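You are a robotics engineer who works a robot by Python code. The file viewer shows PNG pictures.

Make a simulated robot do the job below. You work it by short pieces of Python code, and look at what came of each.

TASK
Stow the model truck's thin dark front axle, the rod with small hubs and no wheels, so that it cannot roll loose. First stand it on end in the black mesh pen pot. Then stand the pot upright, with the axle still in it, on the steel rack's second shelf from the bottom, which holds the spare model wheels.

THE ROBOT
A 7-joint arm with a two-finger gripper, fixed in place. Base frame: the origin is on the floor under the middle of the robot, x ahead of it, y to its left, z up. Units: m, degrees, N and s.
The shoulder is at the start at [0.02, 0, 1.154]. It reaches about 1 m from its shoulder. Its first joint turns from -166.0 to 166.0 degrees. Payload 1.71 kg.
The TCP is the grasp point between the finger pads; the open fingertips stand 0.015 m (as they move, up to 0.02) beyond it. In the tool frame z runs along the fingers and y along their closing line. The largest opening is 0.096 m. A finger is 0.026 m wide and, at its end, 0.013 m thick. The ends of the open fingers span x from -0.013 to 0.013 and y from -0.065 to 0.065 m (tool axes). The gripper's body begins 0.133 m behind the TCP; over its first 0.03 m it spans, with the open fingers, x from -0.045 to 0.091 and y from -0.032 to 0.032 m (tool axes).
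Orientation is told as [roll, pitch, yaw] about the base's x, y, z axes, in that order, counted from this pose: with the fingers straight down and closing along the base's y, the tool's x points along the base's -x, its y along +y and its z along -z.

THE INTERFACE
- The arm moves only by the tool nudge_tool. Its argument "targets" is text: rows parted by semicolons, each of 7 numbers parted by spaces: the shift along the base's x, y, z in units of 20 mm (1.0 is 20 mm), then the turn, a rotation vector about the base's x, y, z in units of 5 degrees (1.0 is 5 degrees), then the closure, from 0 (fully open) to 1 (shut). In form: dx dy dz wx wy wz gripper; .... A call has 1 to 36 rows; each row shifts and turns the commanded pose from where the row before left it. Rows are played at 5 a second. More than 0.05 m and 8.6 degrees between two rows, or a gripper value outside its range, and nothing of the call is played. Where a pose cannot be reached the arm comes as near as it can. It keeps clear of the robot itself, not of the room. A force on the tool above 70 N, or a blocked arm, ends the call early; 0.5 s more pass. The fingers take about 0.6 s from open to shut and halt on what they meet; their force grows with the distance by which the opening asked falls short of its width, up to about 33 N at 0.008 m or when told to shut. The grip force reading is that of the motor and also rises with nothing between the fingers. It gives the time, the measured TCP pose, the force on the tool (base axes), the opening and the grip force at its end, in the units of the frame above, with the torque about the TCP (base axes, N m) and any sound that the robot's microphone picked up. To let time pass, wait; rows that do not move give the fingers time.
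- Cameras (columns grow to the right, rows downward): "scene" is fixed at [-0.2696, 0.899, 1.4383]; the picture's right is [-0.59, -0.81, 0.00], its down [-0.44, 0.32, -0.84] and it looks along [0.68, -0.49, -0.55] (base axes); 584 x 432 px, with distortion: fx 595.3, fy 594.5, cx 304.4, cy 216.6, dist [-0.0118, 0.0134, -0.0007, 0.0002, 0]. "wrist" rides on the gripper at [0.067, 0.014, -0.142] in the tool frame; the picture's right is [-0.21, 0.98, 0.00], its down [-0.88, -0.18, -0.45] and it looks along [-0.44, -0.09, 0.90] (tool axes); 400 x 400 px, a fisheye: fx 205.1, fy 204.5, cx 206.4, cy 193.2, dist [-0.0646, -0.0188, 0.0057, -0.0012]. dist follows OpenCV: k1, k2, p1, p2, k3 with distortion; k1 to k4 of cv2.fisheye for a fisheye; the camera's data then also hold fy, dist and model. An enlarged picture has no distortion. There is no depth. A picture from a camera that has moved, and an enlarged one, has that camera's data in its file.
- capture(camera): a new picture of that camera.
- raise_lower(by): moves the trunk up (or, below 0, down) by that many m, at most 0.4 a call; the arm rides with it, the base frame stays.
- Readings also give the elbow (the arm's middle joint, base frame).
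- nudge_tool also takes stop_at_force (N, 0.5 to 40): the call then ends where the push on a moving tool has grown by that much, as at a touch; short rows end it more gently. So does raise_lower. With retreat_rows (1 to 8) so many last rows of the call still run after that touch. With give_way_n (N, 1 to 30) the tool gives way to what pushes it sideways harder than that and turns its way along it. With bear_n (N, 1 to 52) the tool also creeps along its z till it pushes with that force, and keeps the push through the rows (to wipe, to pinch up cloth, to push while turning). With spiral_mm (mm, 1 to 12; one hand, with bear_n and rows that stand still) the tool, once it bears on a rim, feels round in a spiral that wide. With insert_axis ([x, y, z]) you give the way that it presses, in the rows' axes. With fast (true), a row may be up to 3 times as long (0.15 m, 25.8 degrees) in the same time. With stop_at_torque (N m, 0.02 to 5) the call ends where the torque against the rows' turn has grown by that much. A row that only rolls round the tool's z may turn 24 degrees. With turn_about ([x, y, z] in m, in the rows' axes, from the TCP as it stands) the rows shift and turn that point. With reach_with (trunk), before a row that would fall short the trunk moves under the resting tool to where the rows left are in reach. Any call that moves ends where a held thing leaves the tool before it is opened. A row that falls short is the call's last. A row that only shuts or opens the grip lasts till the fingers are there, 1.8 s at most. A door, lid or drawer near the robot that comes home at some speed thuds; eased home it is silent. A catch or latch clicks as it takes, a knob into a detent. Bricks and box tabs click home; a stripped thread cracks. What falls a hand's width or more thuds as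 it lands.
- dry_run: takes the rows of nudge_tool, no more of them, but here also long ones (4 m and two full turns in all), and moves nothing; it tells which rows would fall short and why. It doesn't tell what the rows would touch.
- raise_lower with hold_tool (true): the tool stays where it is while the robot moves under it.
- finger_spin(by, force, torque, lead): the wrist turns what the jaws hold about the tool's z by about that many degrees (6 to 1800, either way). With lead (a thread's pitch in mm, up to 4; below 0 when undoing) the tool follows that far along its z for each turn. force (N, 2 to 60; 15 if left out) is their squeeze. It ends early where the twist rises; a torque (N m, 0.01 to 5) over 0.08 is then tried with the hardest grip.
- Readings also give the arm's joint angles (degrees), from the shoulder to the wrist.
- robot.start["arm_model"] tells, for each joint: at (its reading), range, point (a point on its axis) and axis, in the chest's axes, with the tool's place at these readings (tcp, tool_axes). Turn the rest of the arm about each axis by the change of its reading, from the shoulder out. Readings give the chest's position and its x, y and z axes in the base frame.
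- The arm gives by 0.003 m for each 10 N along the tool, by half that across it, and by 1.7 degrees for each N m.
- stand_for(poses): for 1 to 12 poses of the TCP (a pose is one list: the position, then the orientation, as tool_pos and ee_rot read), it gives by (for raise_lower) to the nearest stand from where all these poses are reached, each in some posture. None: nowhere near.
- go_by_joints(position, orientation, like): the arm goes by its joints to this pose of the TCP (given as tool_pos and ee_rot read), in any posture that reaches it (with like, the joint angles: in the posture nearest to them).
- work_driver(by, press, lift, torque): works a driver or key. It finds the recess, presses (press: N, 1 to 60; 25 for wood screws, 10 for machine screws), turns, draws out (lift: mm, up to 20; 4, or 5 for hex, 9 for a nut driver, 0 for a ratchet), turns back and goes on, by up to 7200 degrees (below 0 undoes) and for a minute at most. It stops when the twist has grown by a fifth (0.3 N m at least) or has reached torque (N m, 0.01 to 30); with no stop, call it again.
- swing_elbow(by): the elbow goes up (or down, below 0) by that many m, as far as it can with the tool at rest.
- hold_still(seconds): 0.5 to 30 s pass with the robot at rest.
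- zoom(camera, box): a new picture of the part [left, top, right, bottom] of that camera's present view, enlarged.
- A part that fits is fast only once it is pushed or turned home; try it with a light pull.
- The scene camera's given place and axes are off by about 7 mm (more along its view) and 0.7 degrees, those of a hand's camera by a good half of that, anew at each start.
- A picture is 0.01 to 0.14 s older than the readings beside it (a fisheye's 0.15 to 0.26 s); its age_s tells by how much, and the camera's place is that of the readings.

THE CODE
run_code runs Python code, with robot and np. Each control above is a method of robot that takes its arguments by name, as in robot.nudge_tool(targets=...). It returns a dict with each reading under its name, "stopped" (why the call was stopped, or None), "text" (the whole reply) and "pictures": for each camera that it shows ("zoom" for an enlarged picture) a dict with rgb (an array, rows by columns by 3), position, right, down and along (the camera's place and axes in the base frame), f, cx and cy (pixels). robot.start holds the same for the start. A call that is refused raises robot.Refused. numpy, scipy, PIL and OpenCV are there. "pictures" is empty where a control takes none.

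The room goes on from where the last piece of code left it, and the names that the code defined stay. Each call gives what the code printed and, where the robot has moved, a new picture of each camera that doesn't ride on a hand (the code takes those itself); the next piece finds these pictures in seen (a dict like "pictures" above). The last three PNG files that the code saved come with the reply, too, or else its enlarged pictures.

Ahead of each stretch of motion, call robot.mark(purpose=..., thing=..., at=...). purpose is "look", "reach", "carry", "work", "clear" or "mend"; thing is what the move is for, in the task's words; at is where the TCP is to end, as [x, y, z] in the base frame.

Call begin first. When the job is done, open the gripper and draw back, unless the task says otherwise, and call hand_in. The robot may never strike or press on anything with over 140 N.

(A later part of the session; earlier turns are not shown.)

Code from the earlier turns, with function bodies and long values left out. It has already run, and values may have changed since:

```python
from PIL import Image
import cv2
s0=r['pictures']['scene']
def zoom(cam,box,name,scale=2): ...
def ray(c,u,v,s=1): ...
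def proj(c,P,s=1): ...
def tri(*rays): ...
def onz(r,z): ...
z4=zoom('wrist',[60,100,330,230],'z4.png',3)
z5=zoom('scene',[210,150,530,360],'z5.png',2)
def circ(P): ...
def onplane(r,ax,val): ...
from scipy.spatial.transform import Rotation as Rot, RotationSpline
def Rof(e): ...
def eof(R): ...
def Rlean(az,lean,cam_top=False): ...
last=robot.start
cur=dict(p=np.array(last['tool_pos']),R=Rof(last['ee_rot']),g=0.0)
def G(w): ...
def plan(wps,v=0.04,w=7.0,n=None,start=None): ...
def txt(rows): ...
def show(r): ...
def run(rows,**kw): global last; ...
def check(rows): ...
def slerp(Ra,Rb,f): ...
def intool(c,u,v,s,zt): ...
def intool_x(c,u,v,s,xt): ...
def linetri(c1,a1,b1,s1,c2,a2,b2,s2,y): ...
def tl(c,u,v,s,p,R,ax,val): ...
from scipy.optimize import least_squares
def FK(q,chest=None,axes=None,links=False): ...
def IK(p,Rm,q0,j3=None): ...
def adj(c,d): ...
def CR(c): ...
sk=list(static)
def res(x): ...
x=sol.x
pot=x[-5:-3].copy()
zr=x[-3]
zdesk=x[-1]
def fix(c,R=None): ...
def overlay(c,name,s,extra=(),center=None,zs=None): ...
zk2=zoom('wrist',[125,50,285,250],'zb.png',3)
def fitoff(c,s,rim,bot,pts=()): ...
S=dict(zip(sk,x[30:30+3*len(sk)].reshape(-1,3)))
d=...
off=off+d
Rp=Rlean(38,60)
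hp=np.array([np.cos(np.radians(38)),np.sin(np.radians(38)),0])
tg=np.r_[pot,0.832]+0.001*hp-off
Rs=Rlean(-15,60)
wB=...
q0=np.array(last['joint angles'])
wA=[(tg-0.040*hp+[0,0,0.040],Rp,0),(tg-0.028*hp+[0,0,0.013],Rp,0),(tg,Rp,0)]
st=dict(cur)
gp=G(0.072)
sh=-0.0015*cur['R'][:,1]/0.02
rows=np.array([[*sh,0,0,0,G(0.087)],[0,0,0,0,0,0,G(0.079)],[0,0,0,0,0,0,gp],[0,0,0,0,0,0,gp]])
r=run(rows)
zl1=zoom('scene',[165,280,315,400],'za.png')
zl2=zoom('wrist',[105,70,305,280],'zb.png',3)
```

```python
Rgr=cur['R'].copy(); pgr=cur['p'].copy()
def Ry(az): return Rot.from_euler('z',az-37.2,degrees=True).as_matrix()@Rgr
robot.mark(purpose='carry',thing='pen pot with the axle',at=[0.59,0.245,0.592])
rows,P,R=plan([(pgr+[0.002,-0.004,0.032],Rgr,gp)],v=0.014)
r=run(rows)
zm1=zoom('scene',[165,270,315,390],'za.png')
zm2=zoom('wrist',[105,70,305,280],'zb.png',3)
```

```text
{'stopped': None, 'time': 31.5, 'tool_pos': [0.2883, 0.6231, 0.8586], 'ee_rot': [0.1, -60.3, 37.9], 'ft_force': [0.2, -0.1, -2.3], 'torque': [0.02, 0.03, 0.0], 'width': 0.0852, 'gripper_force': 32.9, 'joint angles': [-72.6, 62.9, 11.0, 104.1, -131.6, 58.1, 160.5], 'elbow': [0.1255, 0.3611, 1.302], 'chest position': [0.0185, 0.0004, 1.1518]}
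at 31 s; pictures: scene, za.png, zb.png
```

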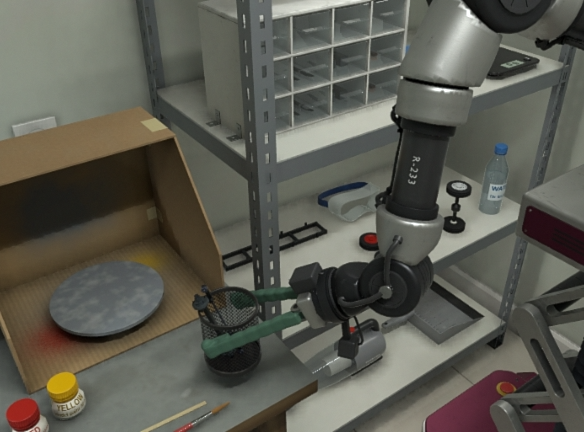

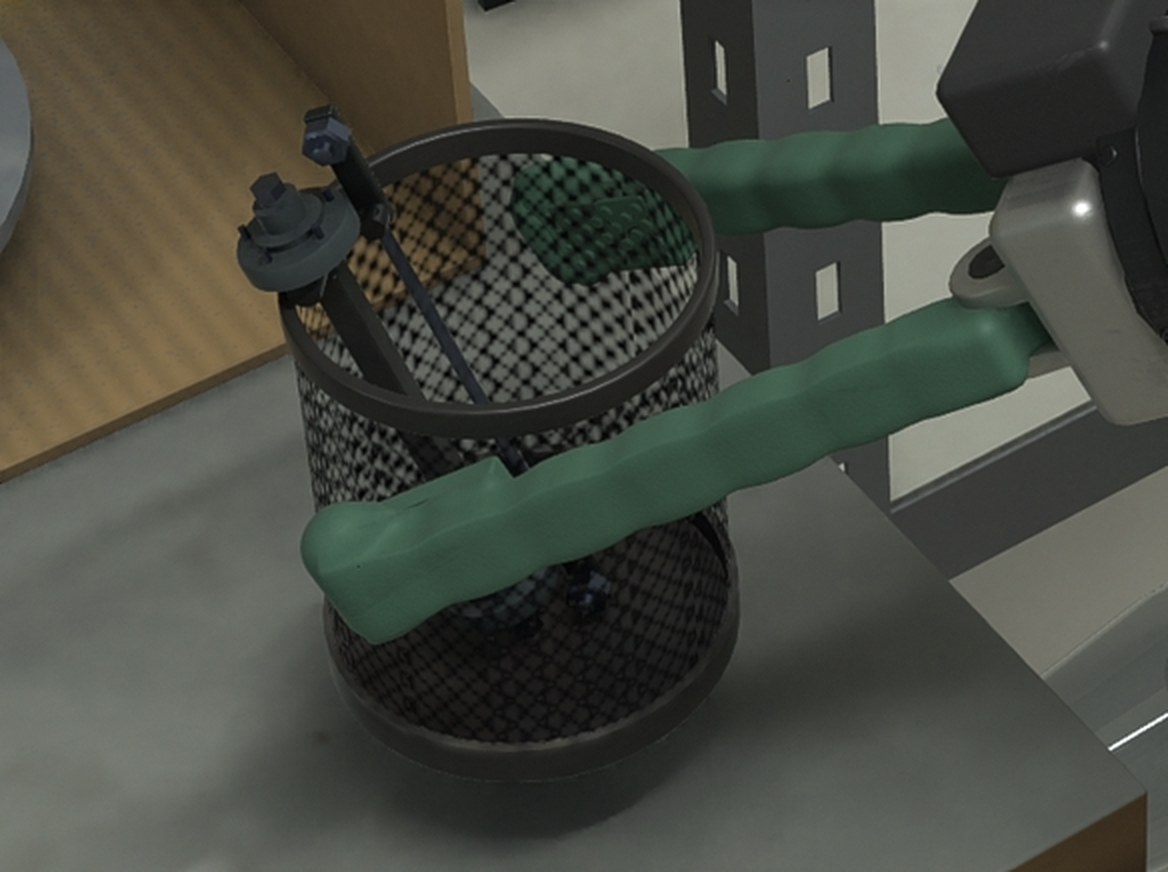

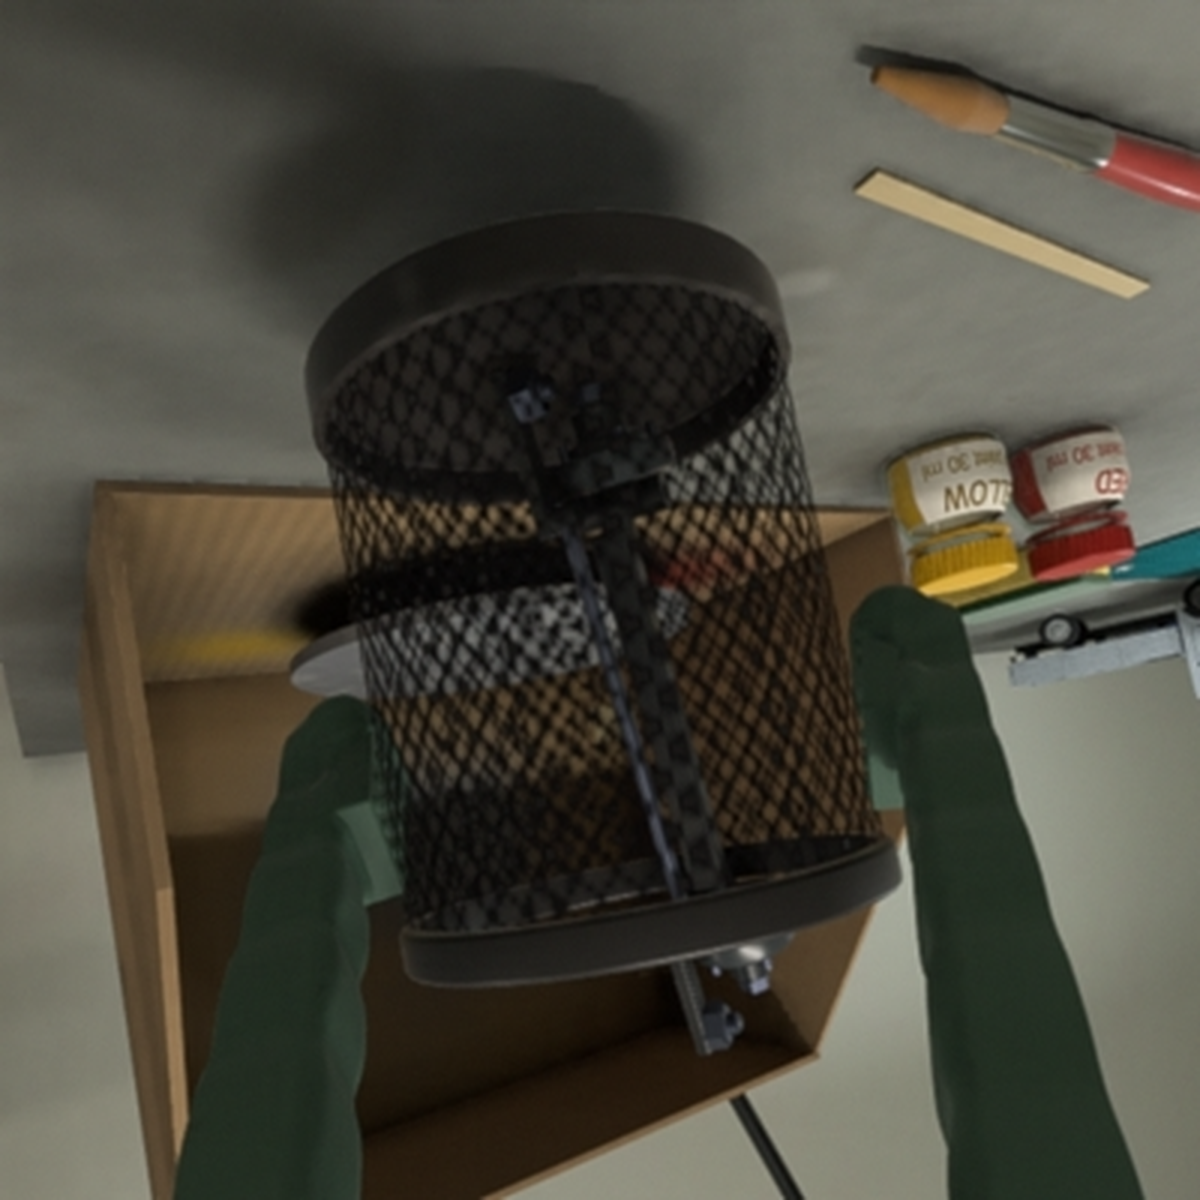

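```python
Rs=Ry(-14)
wB=[([0.325,0.50,0.88],Ry(22),gp),([0.38,0.37,0.835],Ry(2),gp),([0.425,0.305,0.725],Ry(-10),gp),([0.52,0.265,0.645],Rs,gp)]
rows,P,R=plan(wB,v=0.028,w=4); check(rows)
dr=robot.dry_run(targets=txt(rows))
if 'every row is in reach' in dr['text']:
    r=run(rows)
    w3=robot.capture(camera='wrist')['pictures']['wrist']
    Image.fromarray(w3['rgb']).resize((800,800),Image.LANCZOS).save('w1.png')
    zn1=zoom('scene',[260,200,420,350],'za.png')
    zn2=zoom('wrist',[105,70,305,280],'zb.png',3)
```

```text
22 rows; max step 0.030923191504443046 4.005080073467385
every row is in reach
{'stopped': None, 'time': 36.3, 'tool_pos': [0.5217, 0.2639, 0.6455], 'ee_rot': [1.2, -59.7, -14.2], 'ft_force': [-0.4, 0.1, -1.9], 'torque': [0.0, 0.01, 0.0], 'width': 0.0847, 'gripper_force': 32.1, 'joint angles': [-28.5, 93.9, 22.7, 94.9, -135.0, 82.5, 169.8], 'elbow': [0.3616, 0.2033, 1.0915], 'chest position': [0.0185, 0.0003, 1.1546]}
at 36 s; pictures: scene, w1.png, za.png, zb.png
```

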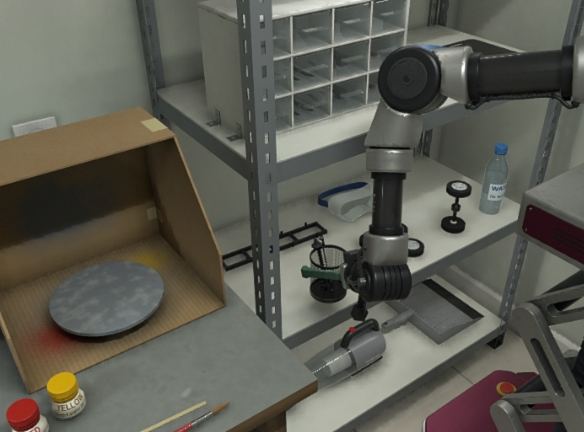

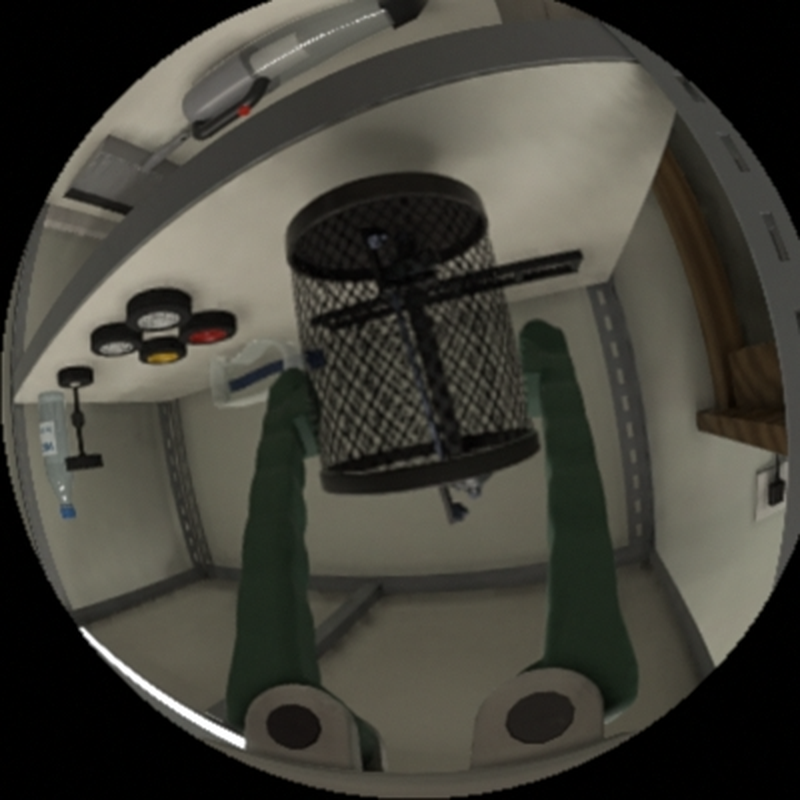

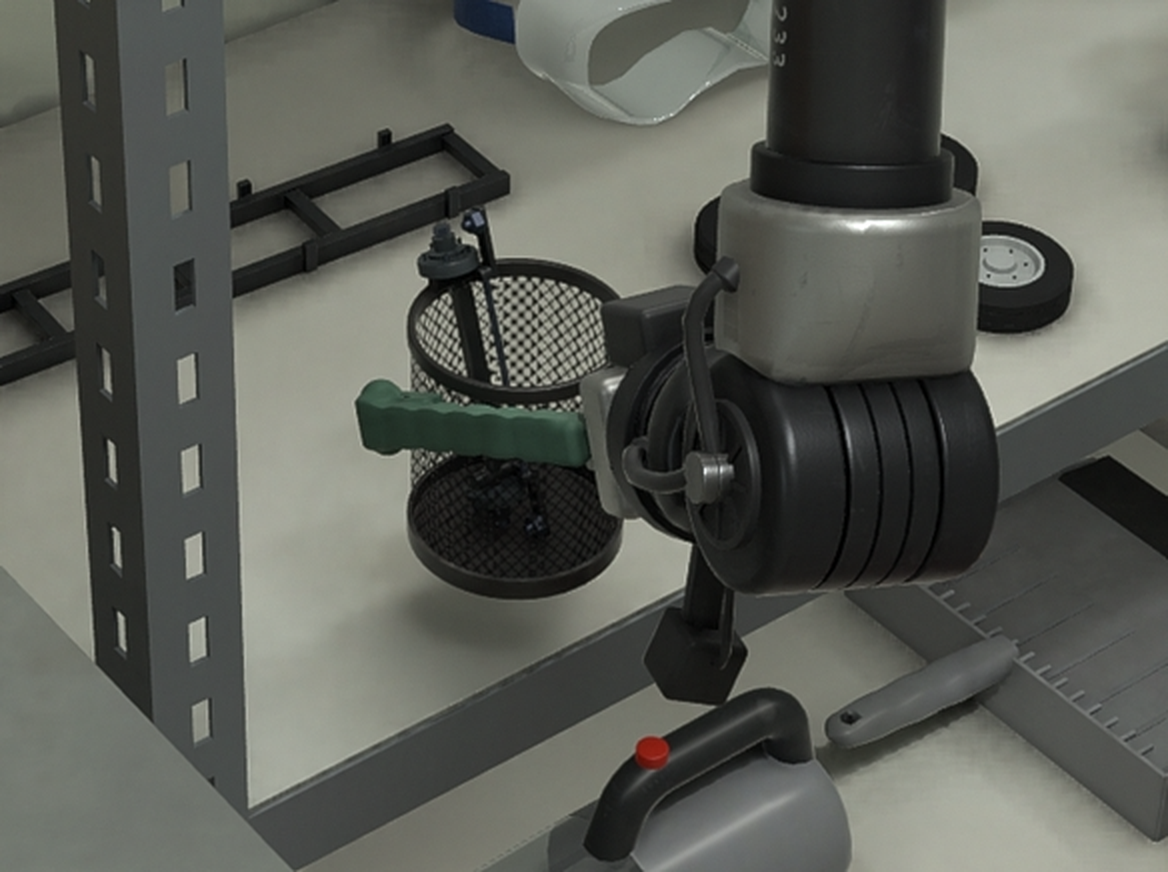

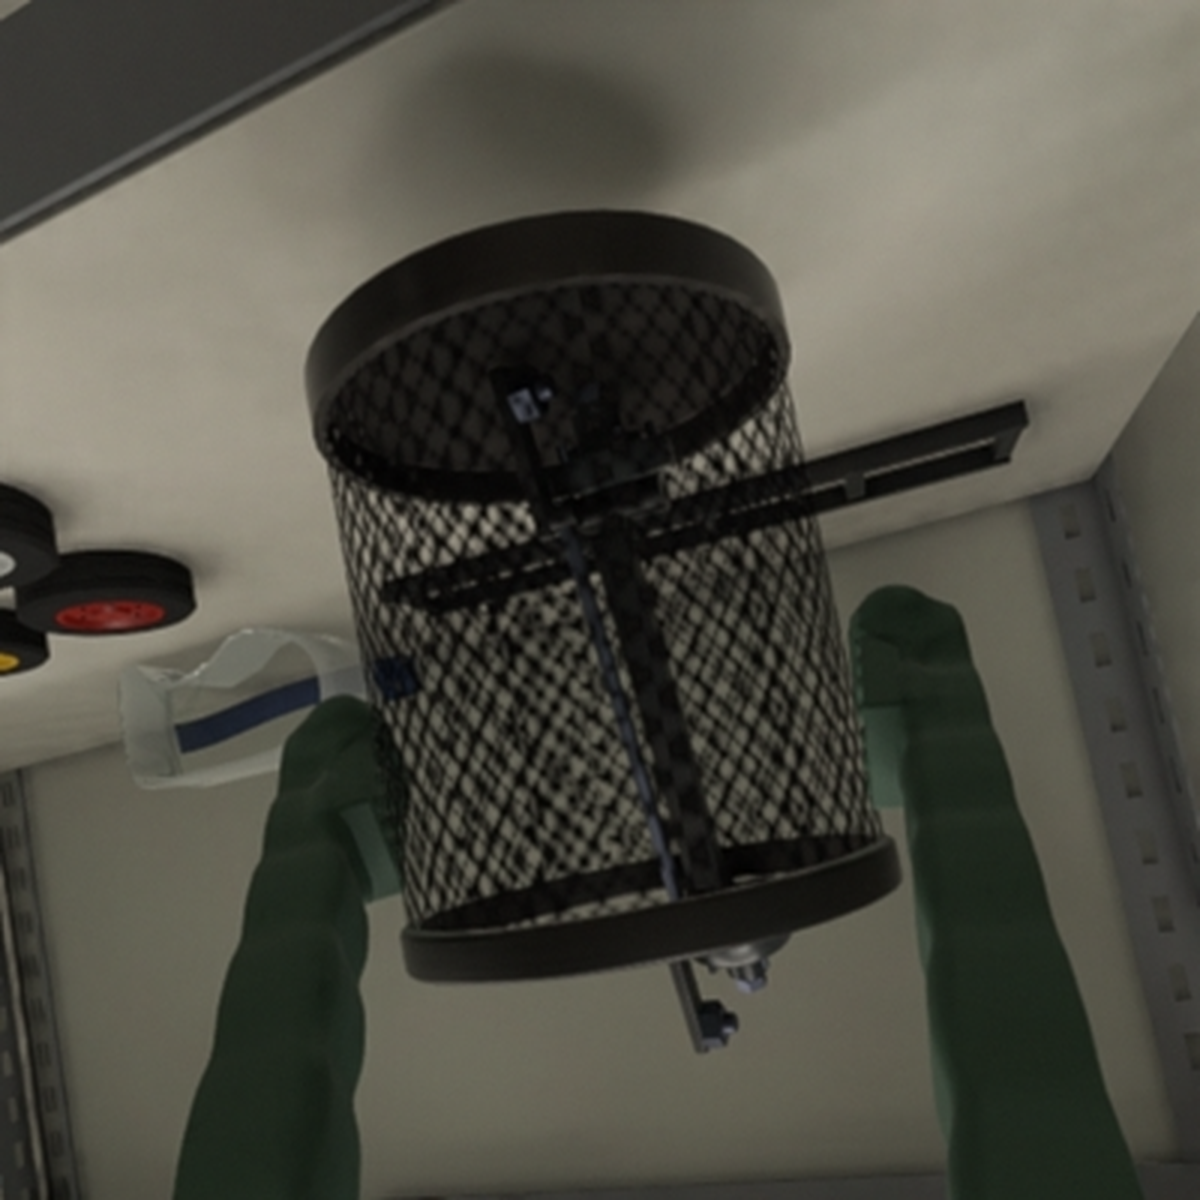

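```python
zn2f=fix(zn2); w3f=fix(w3)
print('frame a',tri(ray(z5,62,492,2),ray(zn2f,1022,401,3)))
print('frame b',tri(ray(zn1,510,192,2),ray(zn2f,385,583,3)))
print('red',tri(ray(z5,589,377,2),ray(zn2f,110,616,3)))
print('w1',tri(ray(z5,645,441,2),ray(w3f,160,320,2)))
print('edge',linetri(z5,(268,740),(1118,308),2,zn2f,(0,243),(465,0),3,0.25))
for z_ in (0.575,0.58,0.585): print(z_,circ(np.array([onz(ray(zn1,*p,2),z_) for p in [(410,540),(440,580),(515,600),(580,586),(620,545)]]))[:2])
print(cur['p']+off)
q,e=IK(np.array([0.59,0.248,0.59]),Rs,np.array(last['joint angles']),23); print(q,FK(q,links=True)[2])
```

```text
frame a (array([0.7703, 0.38  , 0.5287]), [0.0006, 0.0006])
frame b (array([0.7483, 0.086 , 0.5321]), [0.0002, 0.0002])
red (array([0.6409, 0.0258, 0.5495]), [0.0002, 0.0002])
w1 (array([0.5655, 0.0428, 0.5473]), [0.0009, 0.0009])
edge [0.4744 0.25   0.5551]
0.575 (array([0.521 , 0.2614]), np.float64(0.04076952623453215))
0.58 (array([0.5164, 0.2651]), np.float64(0.040533400170390234))
0.585 (array([0.5118, 0.2688]), np.float64(0.0402972741062516))
[0.5183 0.263  0.6501]
[ -22.7044  103.1338   22.9986   74.7301 -141.5078   72.1076  159.7137] [[0.0194 0.0003 0.9857]
 [0.0194 0.0003 1.1551]
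 [0.1279 0.0457 1.1276]
 [0.3678 0.1624 1.0291]
 [0.3944 0.2133 0.9299]
 [0.3726 0.2979 0.7178]
 [0.4318 0.2844 0.6829]]
at 36 s; pictures: none, as the robot has not moved
```

```python
robot.mark(purpose='carry',thing='pen pot with the axle',at=[0.59,0.248,0.596])
rows,P,R=plan([([0.572,0.252,0.628],Rs,gp),([0.59,0.248,0.607],Rs,gp)],v=0.018)
r=run(rows)
if r['stopped'] is None and r['ft_force'][2]<1:
    rows=np.array([[0,0,-0.075,0,0,0,gp]]*14)
    r=run(rows,stop_at_force=3)
zn1=zoom('scene',[250,200,390,330],'za.png')
zn2=zoom('wrist',[105,70,305,280],'zb.png',3)
```

```text
{'stopped': None, 'time': 38.8, 'tool_pos': [0.5887, 0.2496, 0.6071], 'ee_rot': [0.9, -60.1, -13.7], 'ft_force': [0.4, 0.8, -1.0], 'torque': [0.04, -0.01, 0.01], 'width': 0.0847, 'gripper_force': 32.5, 'joint angles': [-25.8, 98.4, 19.2, 81.4, -138.1, 73.3, 164.9], 'elbow': [0.3706, 0.1806, 1.063], 'chest position': [0.0185, 0.0003, 1.1546]}
{'stopped': "stopped in row 12: the force on the tool changed by as much as was asked; the commanded pose now lies on the row's line, as far along as the tool got", 'time': 41.8, 'tool_pos': [0.5881, 0.2498, 0.5906], 'ee_rot': [1.0, -60.2, -13.8], 'ft_force': [0.2, 0.1, -1.9], 'torque': [-0.01, 0.02, 0.01], 'width': 0.0847, 'gripper_force': 32.3, 'joint angles': [-26.3, 100.7, 19.0, 78.3, -138.3, 72.6, 164.7], 'elbow': [0.3656, 0.1847, 1.0467], 'chest position': [0.0186, 0.0003, 1.1546]}
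at 42 s; pictures: scene, za.png, zb.png
```

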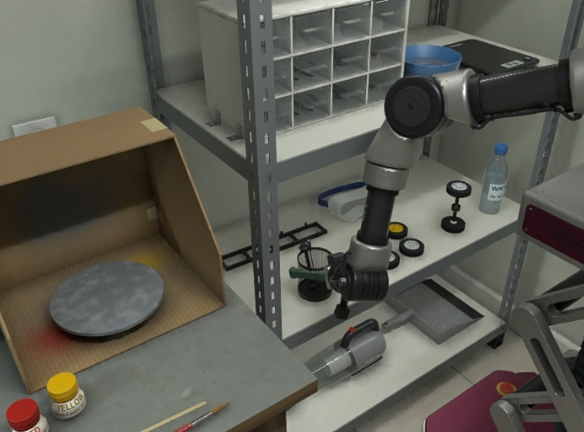

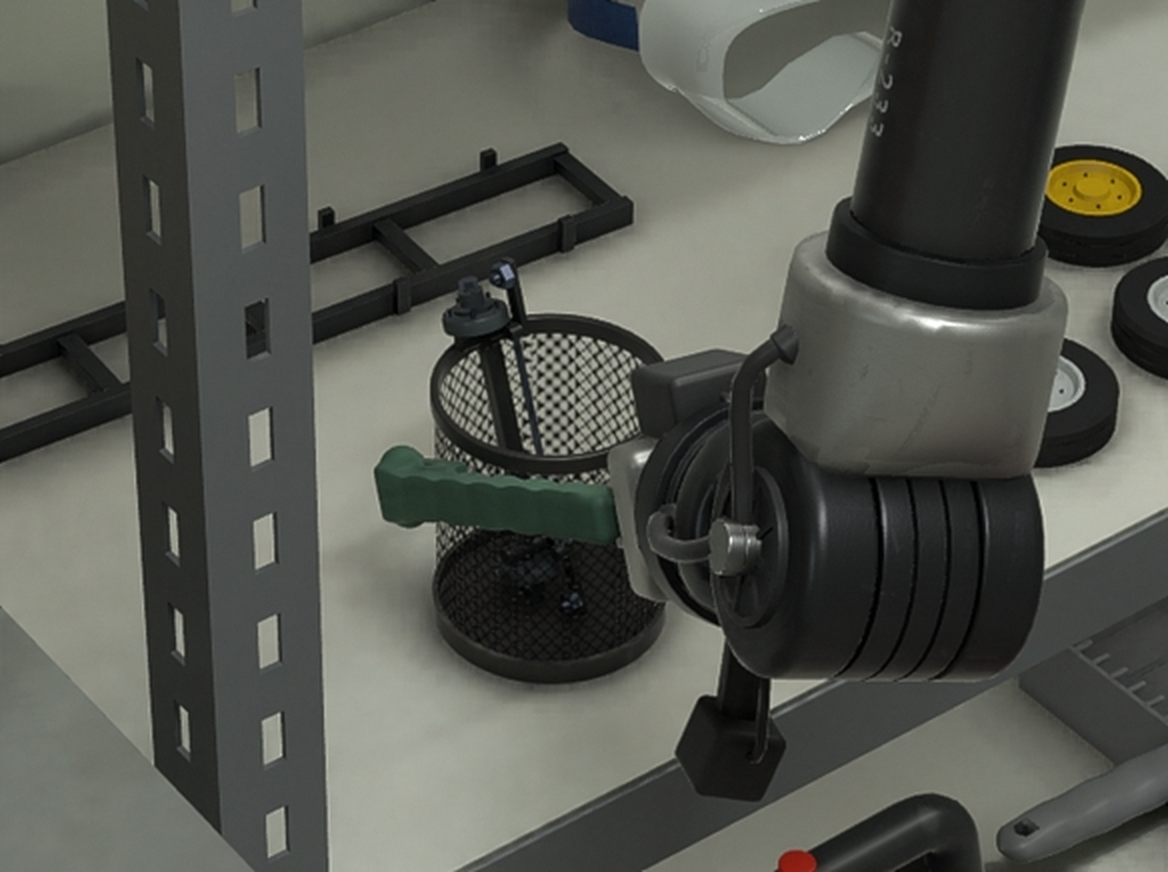

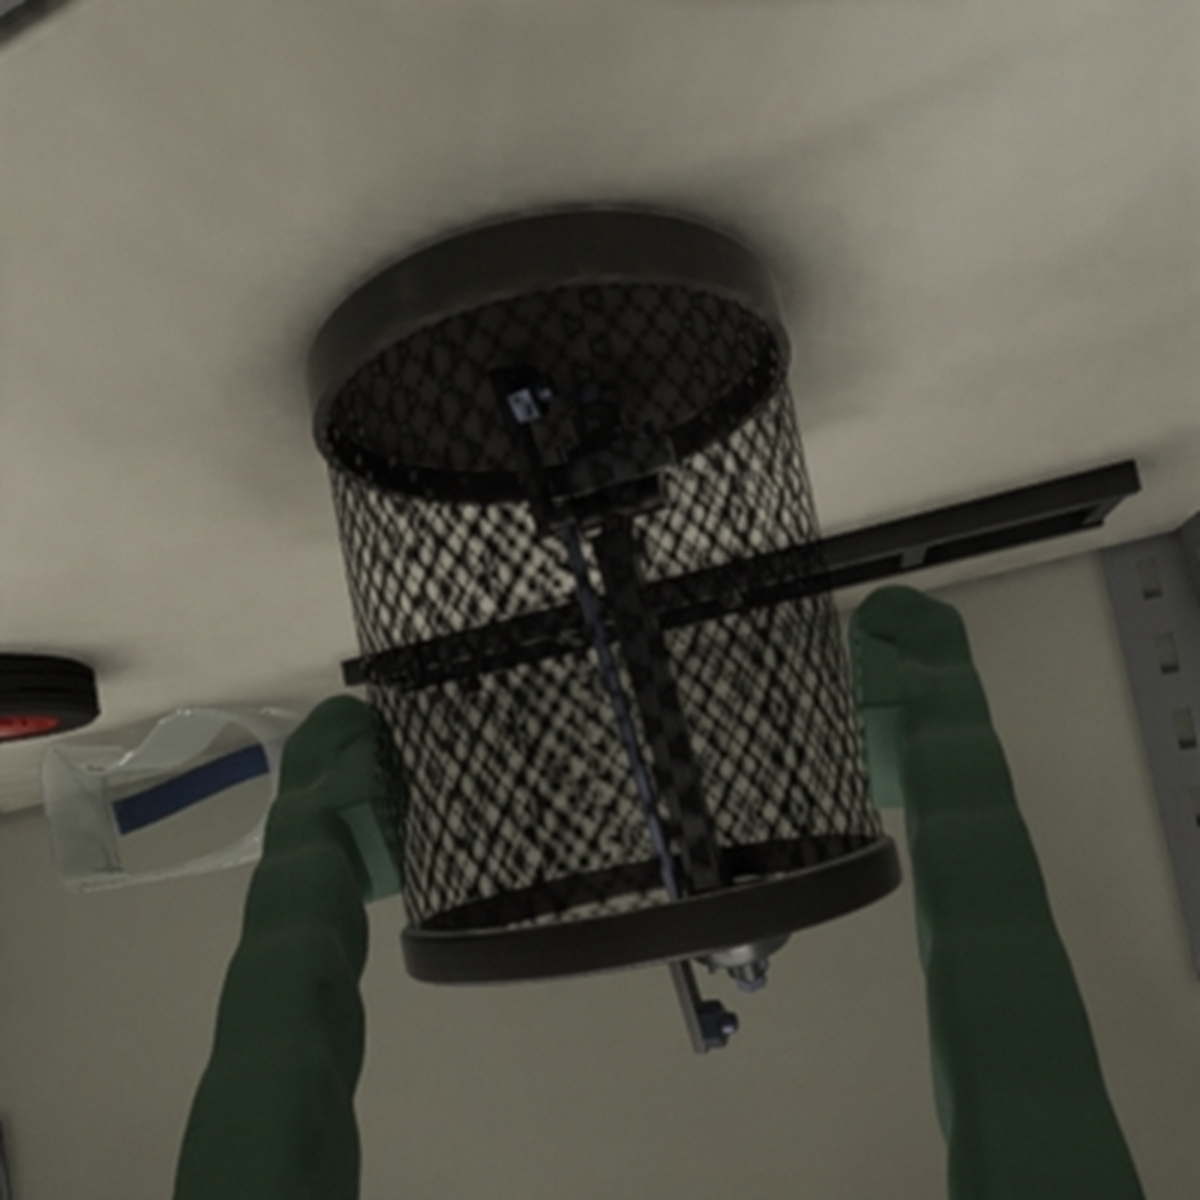

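```python
c=fix(zn2)
print('frame a',tri(ray(z5,62,492,2),ray(c,1134,461,3)),'frame b',tri(ray(zn1,633,222,2),ray(c,342,661,3)))
for z_ in (0.522,0.525,0.528,0.531):
    print(z_,circ(np.array([onz(ray(zn1,*p,2),z_) for p in [(437,622),(470,662),(550,683),(615,669),(660,628)]]))[:2],circ(np.array([onz(ray(c,*p,3),z_) for p in [(320,335),(420,256),(520,219),(600,210),(700,223),(765,265)]]))[:2])
zo=zoom('wrist',[135,70,255,140],'zb.png',3)
zo1=zoom('scene',[288,270,342,310],'za.png')
```

```text
frame a (array([0.7699, 0.3804, 0.5286]), [0.0001, 0.0001]) frame b (array([0.7521, 0.0824, 0.5284]), [0.0006, 0.0006])
0.522 (array([0.5897, 0.2464]), np.float64(0.040301539031650895)) (array([0.5961, 0.2449]), np.float64(0.04375279088275379))
0.525 (array([0.5868, 0.2485]), np.float64(0.04016959030624084)) (array([0.5904, 0.2467]), np.float64(0.04217014346227957))
0.528 (array([0.584 , 0.2507]), np.float64(0.04003764158082111)) (array([0.5848, 0.2485]), np.float64(0.04058749604182222))
0.531 (array([0.5812, 0.2528]), np.float64(0.039905692855422725)) (array([0.5791, 0.2503]), np.float64(0.03900484862134779))
at 42 s; pictures: zb.png, za.png
```

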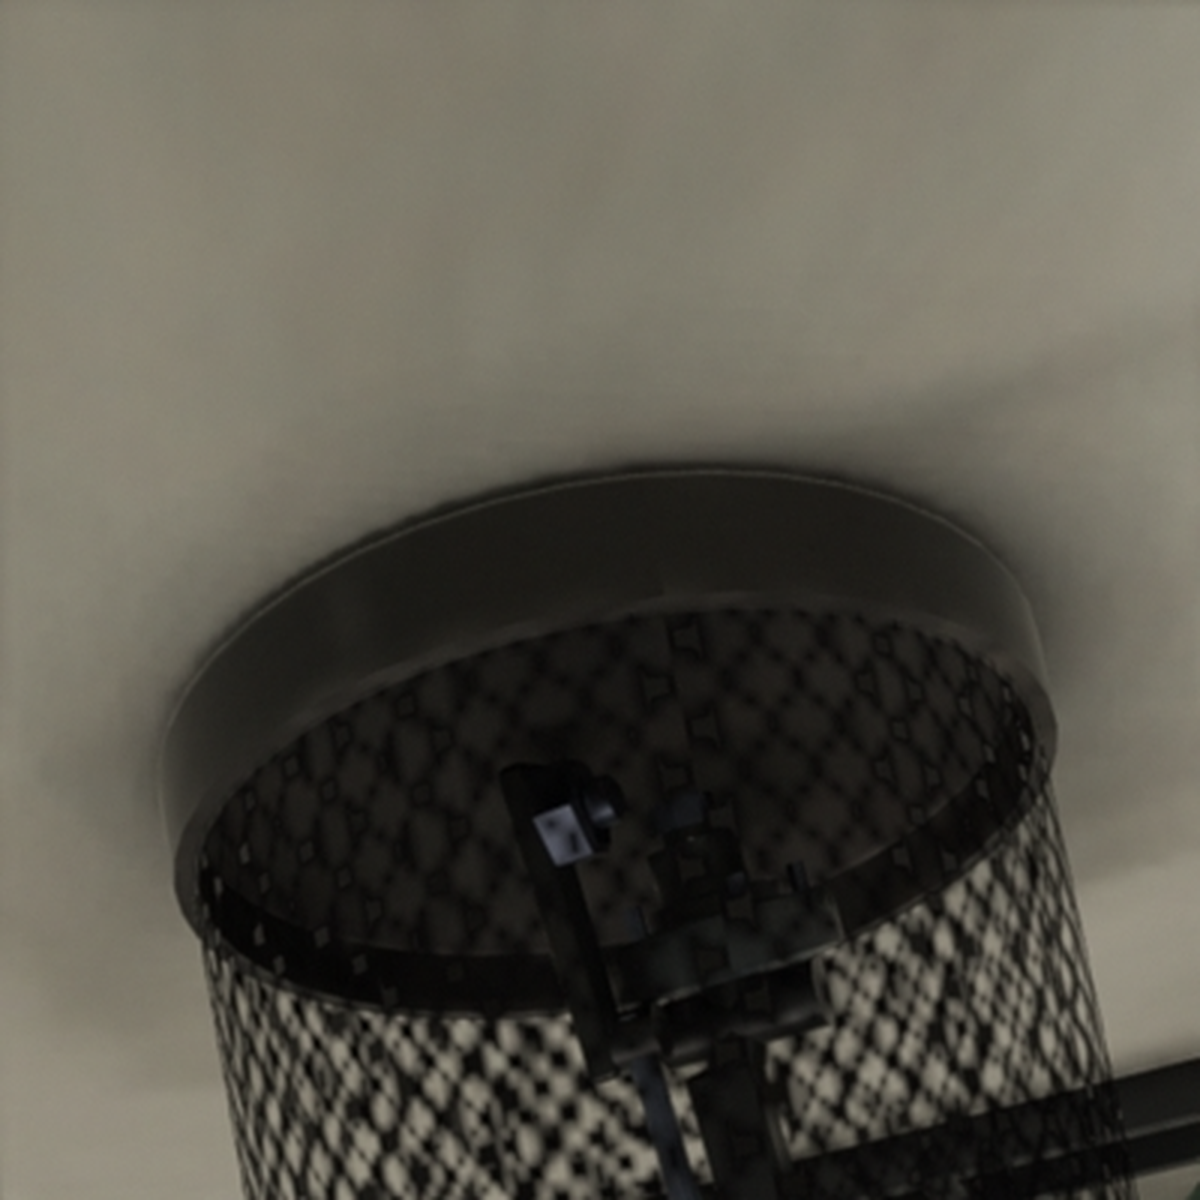

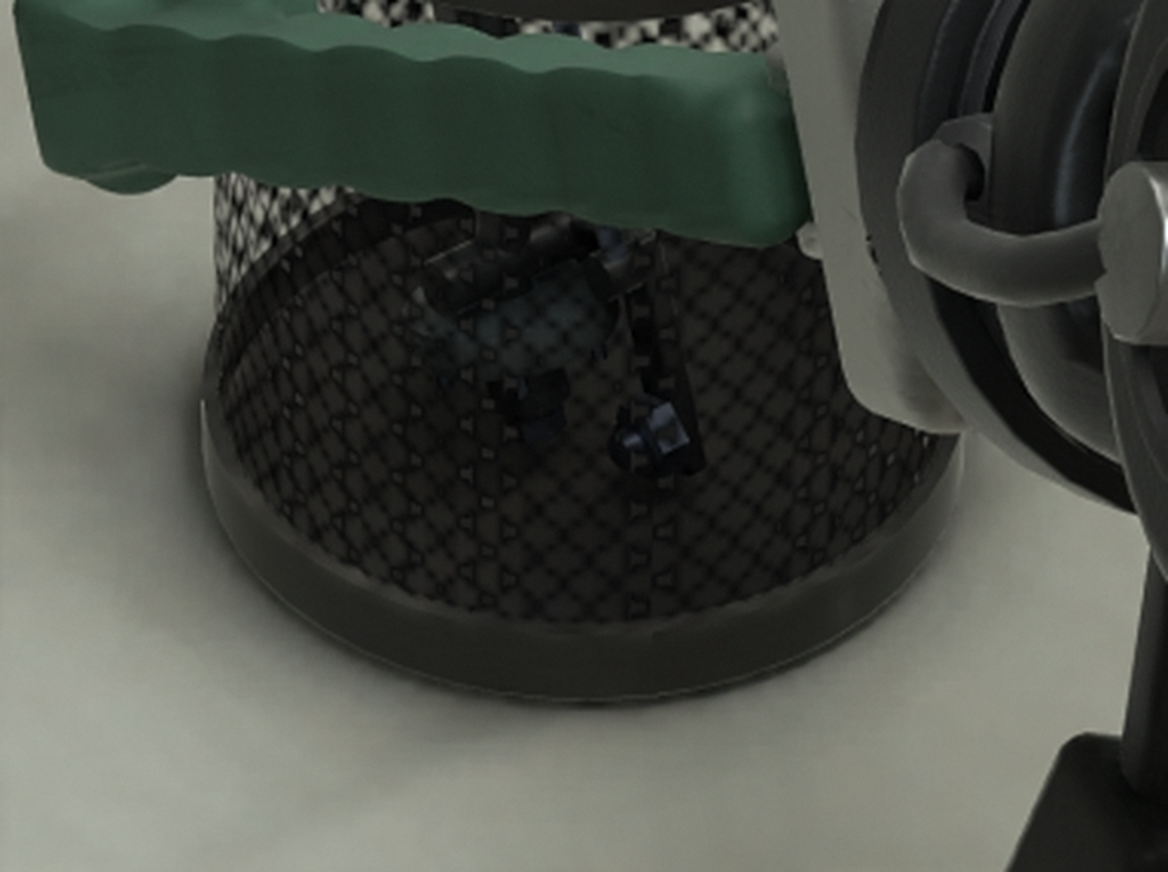

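```python
hs=cur['R'][:,2].copy(); hs[2]=0; hs/=np.linalg.norm(hs); p0=cur['p'].copy()
end=p0-0.165*hs+[0,0,0.075]
robot.mark(purpose='clear',thing='pen pot with the axle',at=[round(float(a),4) for a in end])
st=dict(cur); st['g']=0
rows,P,R=plan([(p0-0.045*hs+[0,0,0.008],cur['R'],0),(end,cur['R'],0)],v=0.022,start=st)
rows=np.vstack([[[0,0,-0.035,0,0,0,G(0.084)],[0,0,0,0,0,0,0],[0,0,0,0,0,0,0]],rows])
check(rows)
r=run(rows); print(r['text'])
zp1=zoom('scene',[270,220,370,315],'za.png')
zp2=zoom('wrist',[125,70,285,230],'zb.png',2)
s9=robot.capture(camera='scene')['pictures']['scene']
Image.fromarray(np.vstack([s0['rgb'],s9['rgb']])).resize((876,1296),Image.LANCZOS).save('cmp.png')
```

```text
14 rows; max step 0.023479052241110465 0.0
every row is in reach
{'stopped': None, 'time': 45.1, 'tool_pos': [0.4282, 0.2838, 0.6671], 'ee_rot': [0.8, -60.4, -14.1], 'ft_force': [0.4, -0.5, -0.2], 'torque': [-0.03, -0.03, 0.01], 'width': 0.0964, 'gripper_force': 0.1, 'joint angles': [-32.6, 95.3, 29.9, 103.5, -130.7, 96.0, 173.9], 'elbow': [0.3452, 0.2326, 1.0815], 'chest position': [0.0184, 0.0002, 1.1543]}
time: 45.1
tool_pos: [0.4282, 0.2838, 0.6671]
ee_rot: [0.8, -60.4, -14.1]
ft_force: [0.4, -0.5, -0.2]
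torque: [-0.03, -0.03, 0.01]
width: 0.0964
gripper_force: 0.1
joint angles: [-32.6, 95.3, 29.9, 103.5, -130.7, 96.0, 173.9]
elbow: [0.3452, 0.2326, 1.0815]
joints allow a turn about the tool's z of: [30.0, -360.0]
trunk travel left (down, up): [-0.235, 0.151]
chest position: [0.0184, 0.0002, 1.1543]
chest axes: [[0.9999, 0.0, -0.0167], [0.0, 1.0, 0.0], [0.0167, 0.0, 0.9999]]
at 45 s; pictures: scene, za.png, zb.png, cmp.png
```

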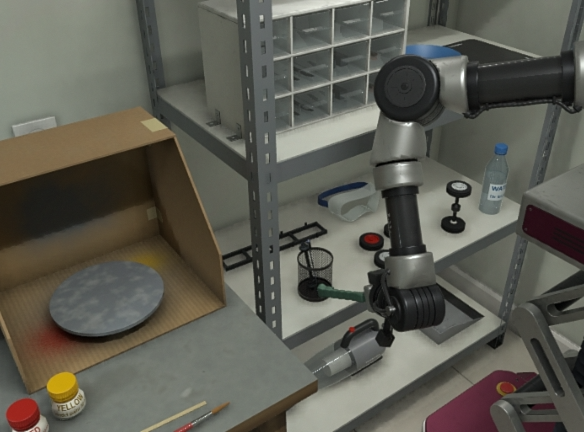

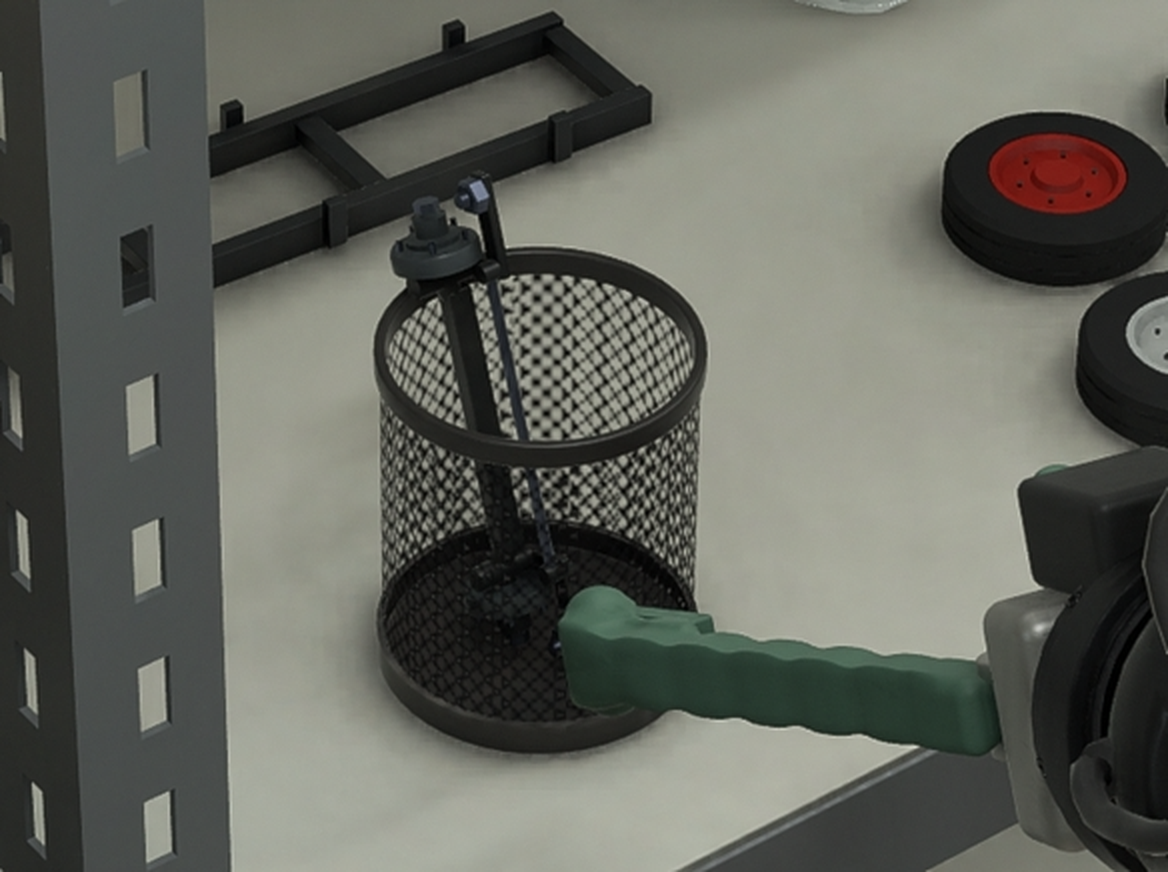

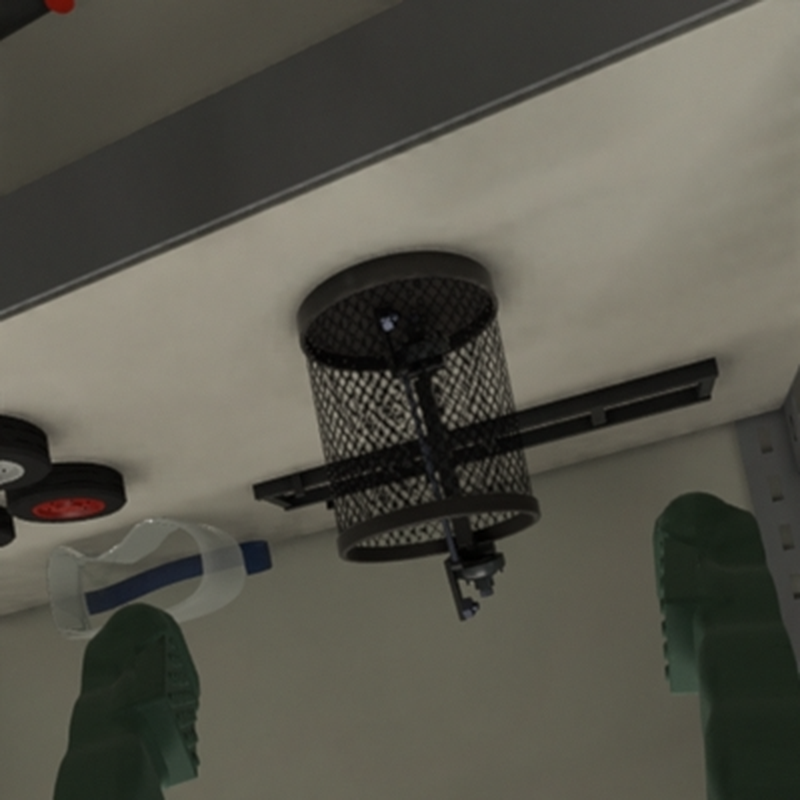

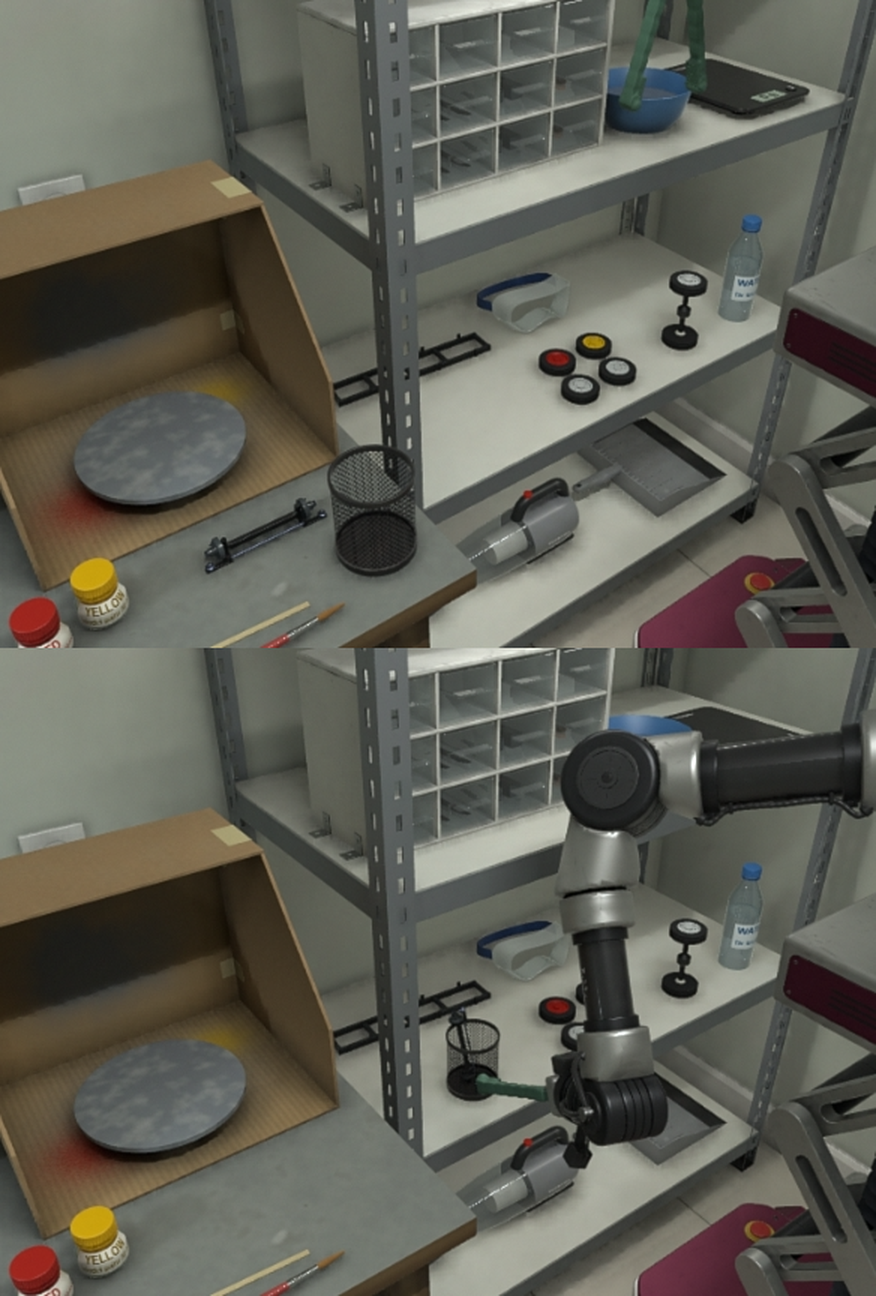

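Request:
hand_in()

```text
Handed in.
```

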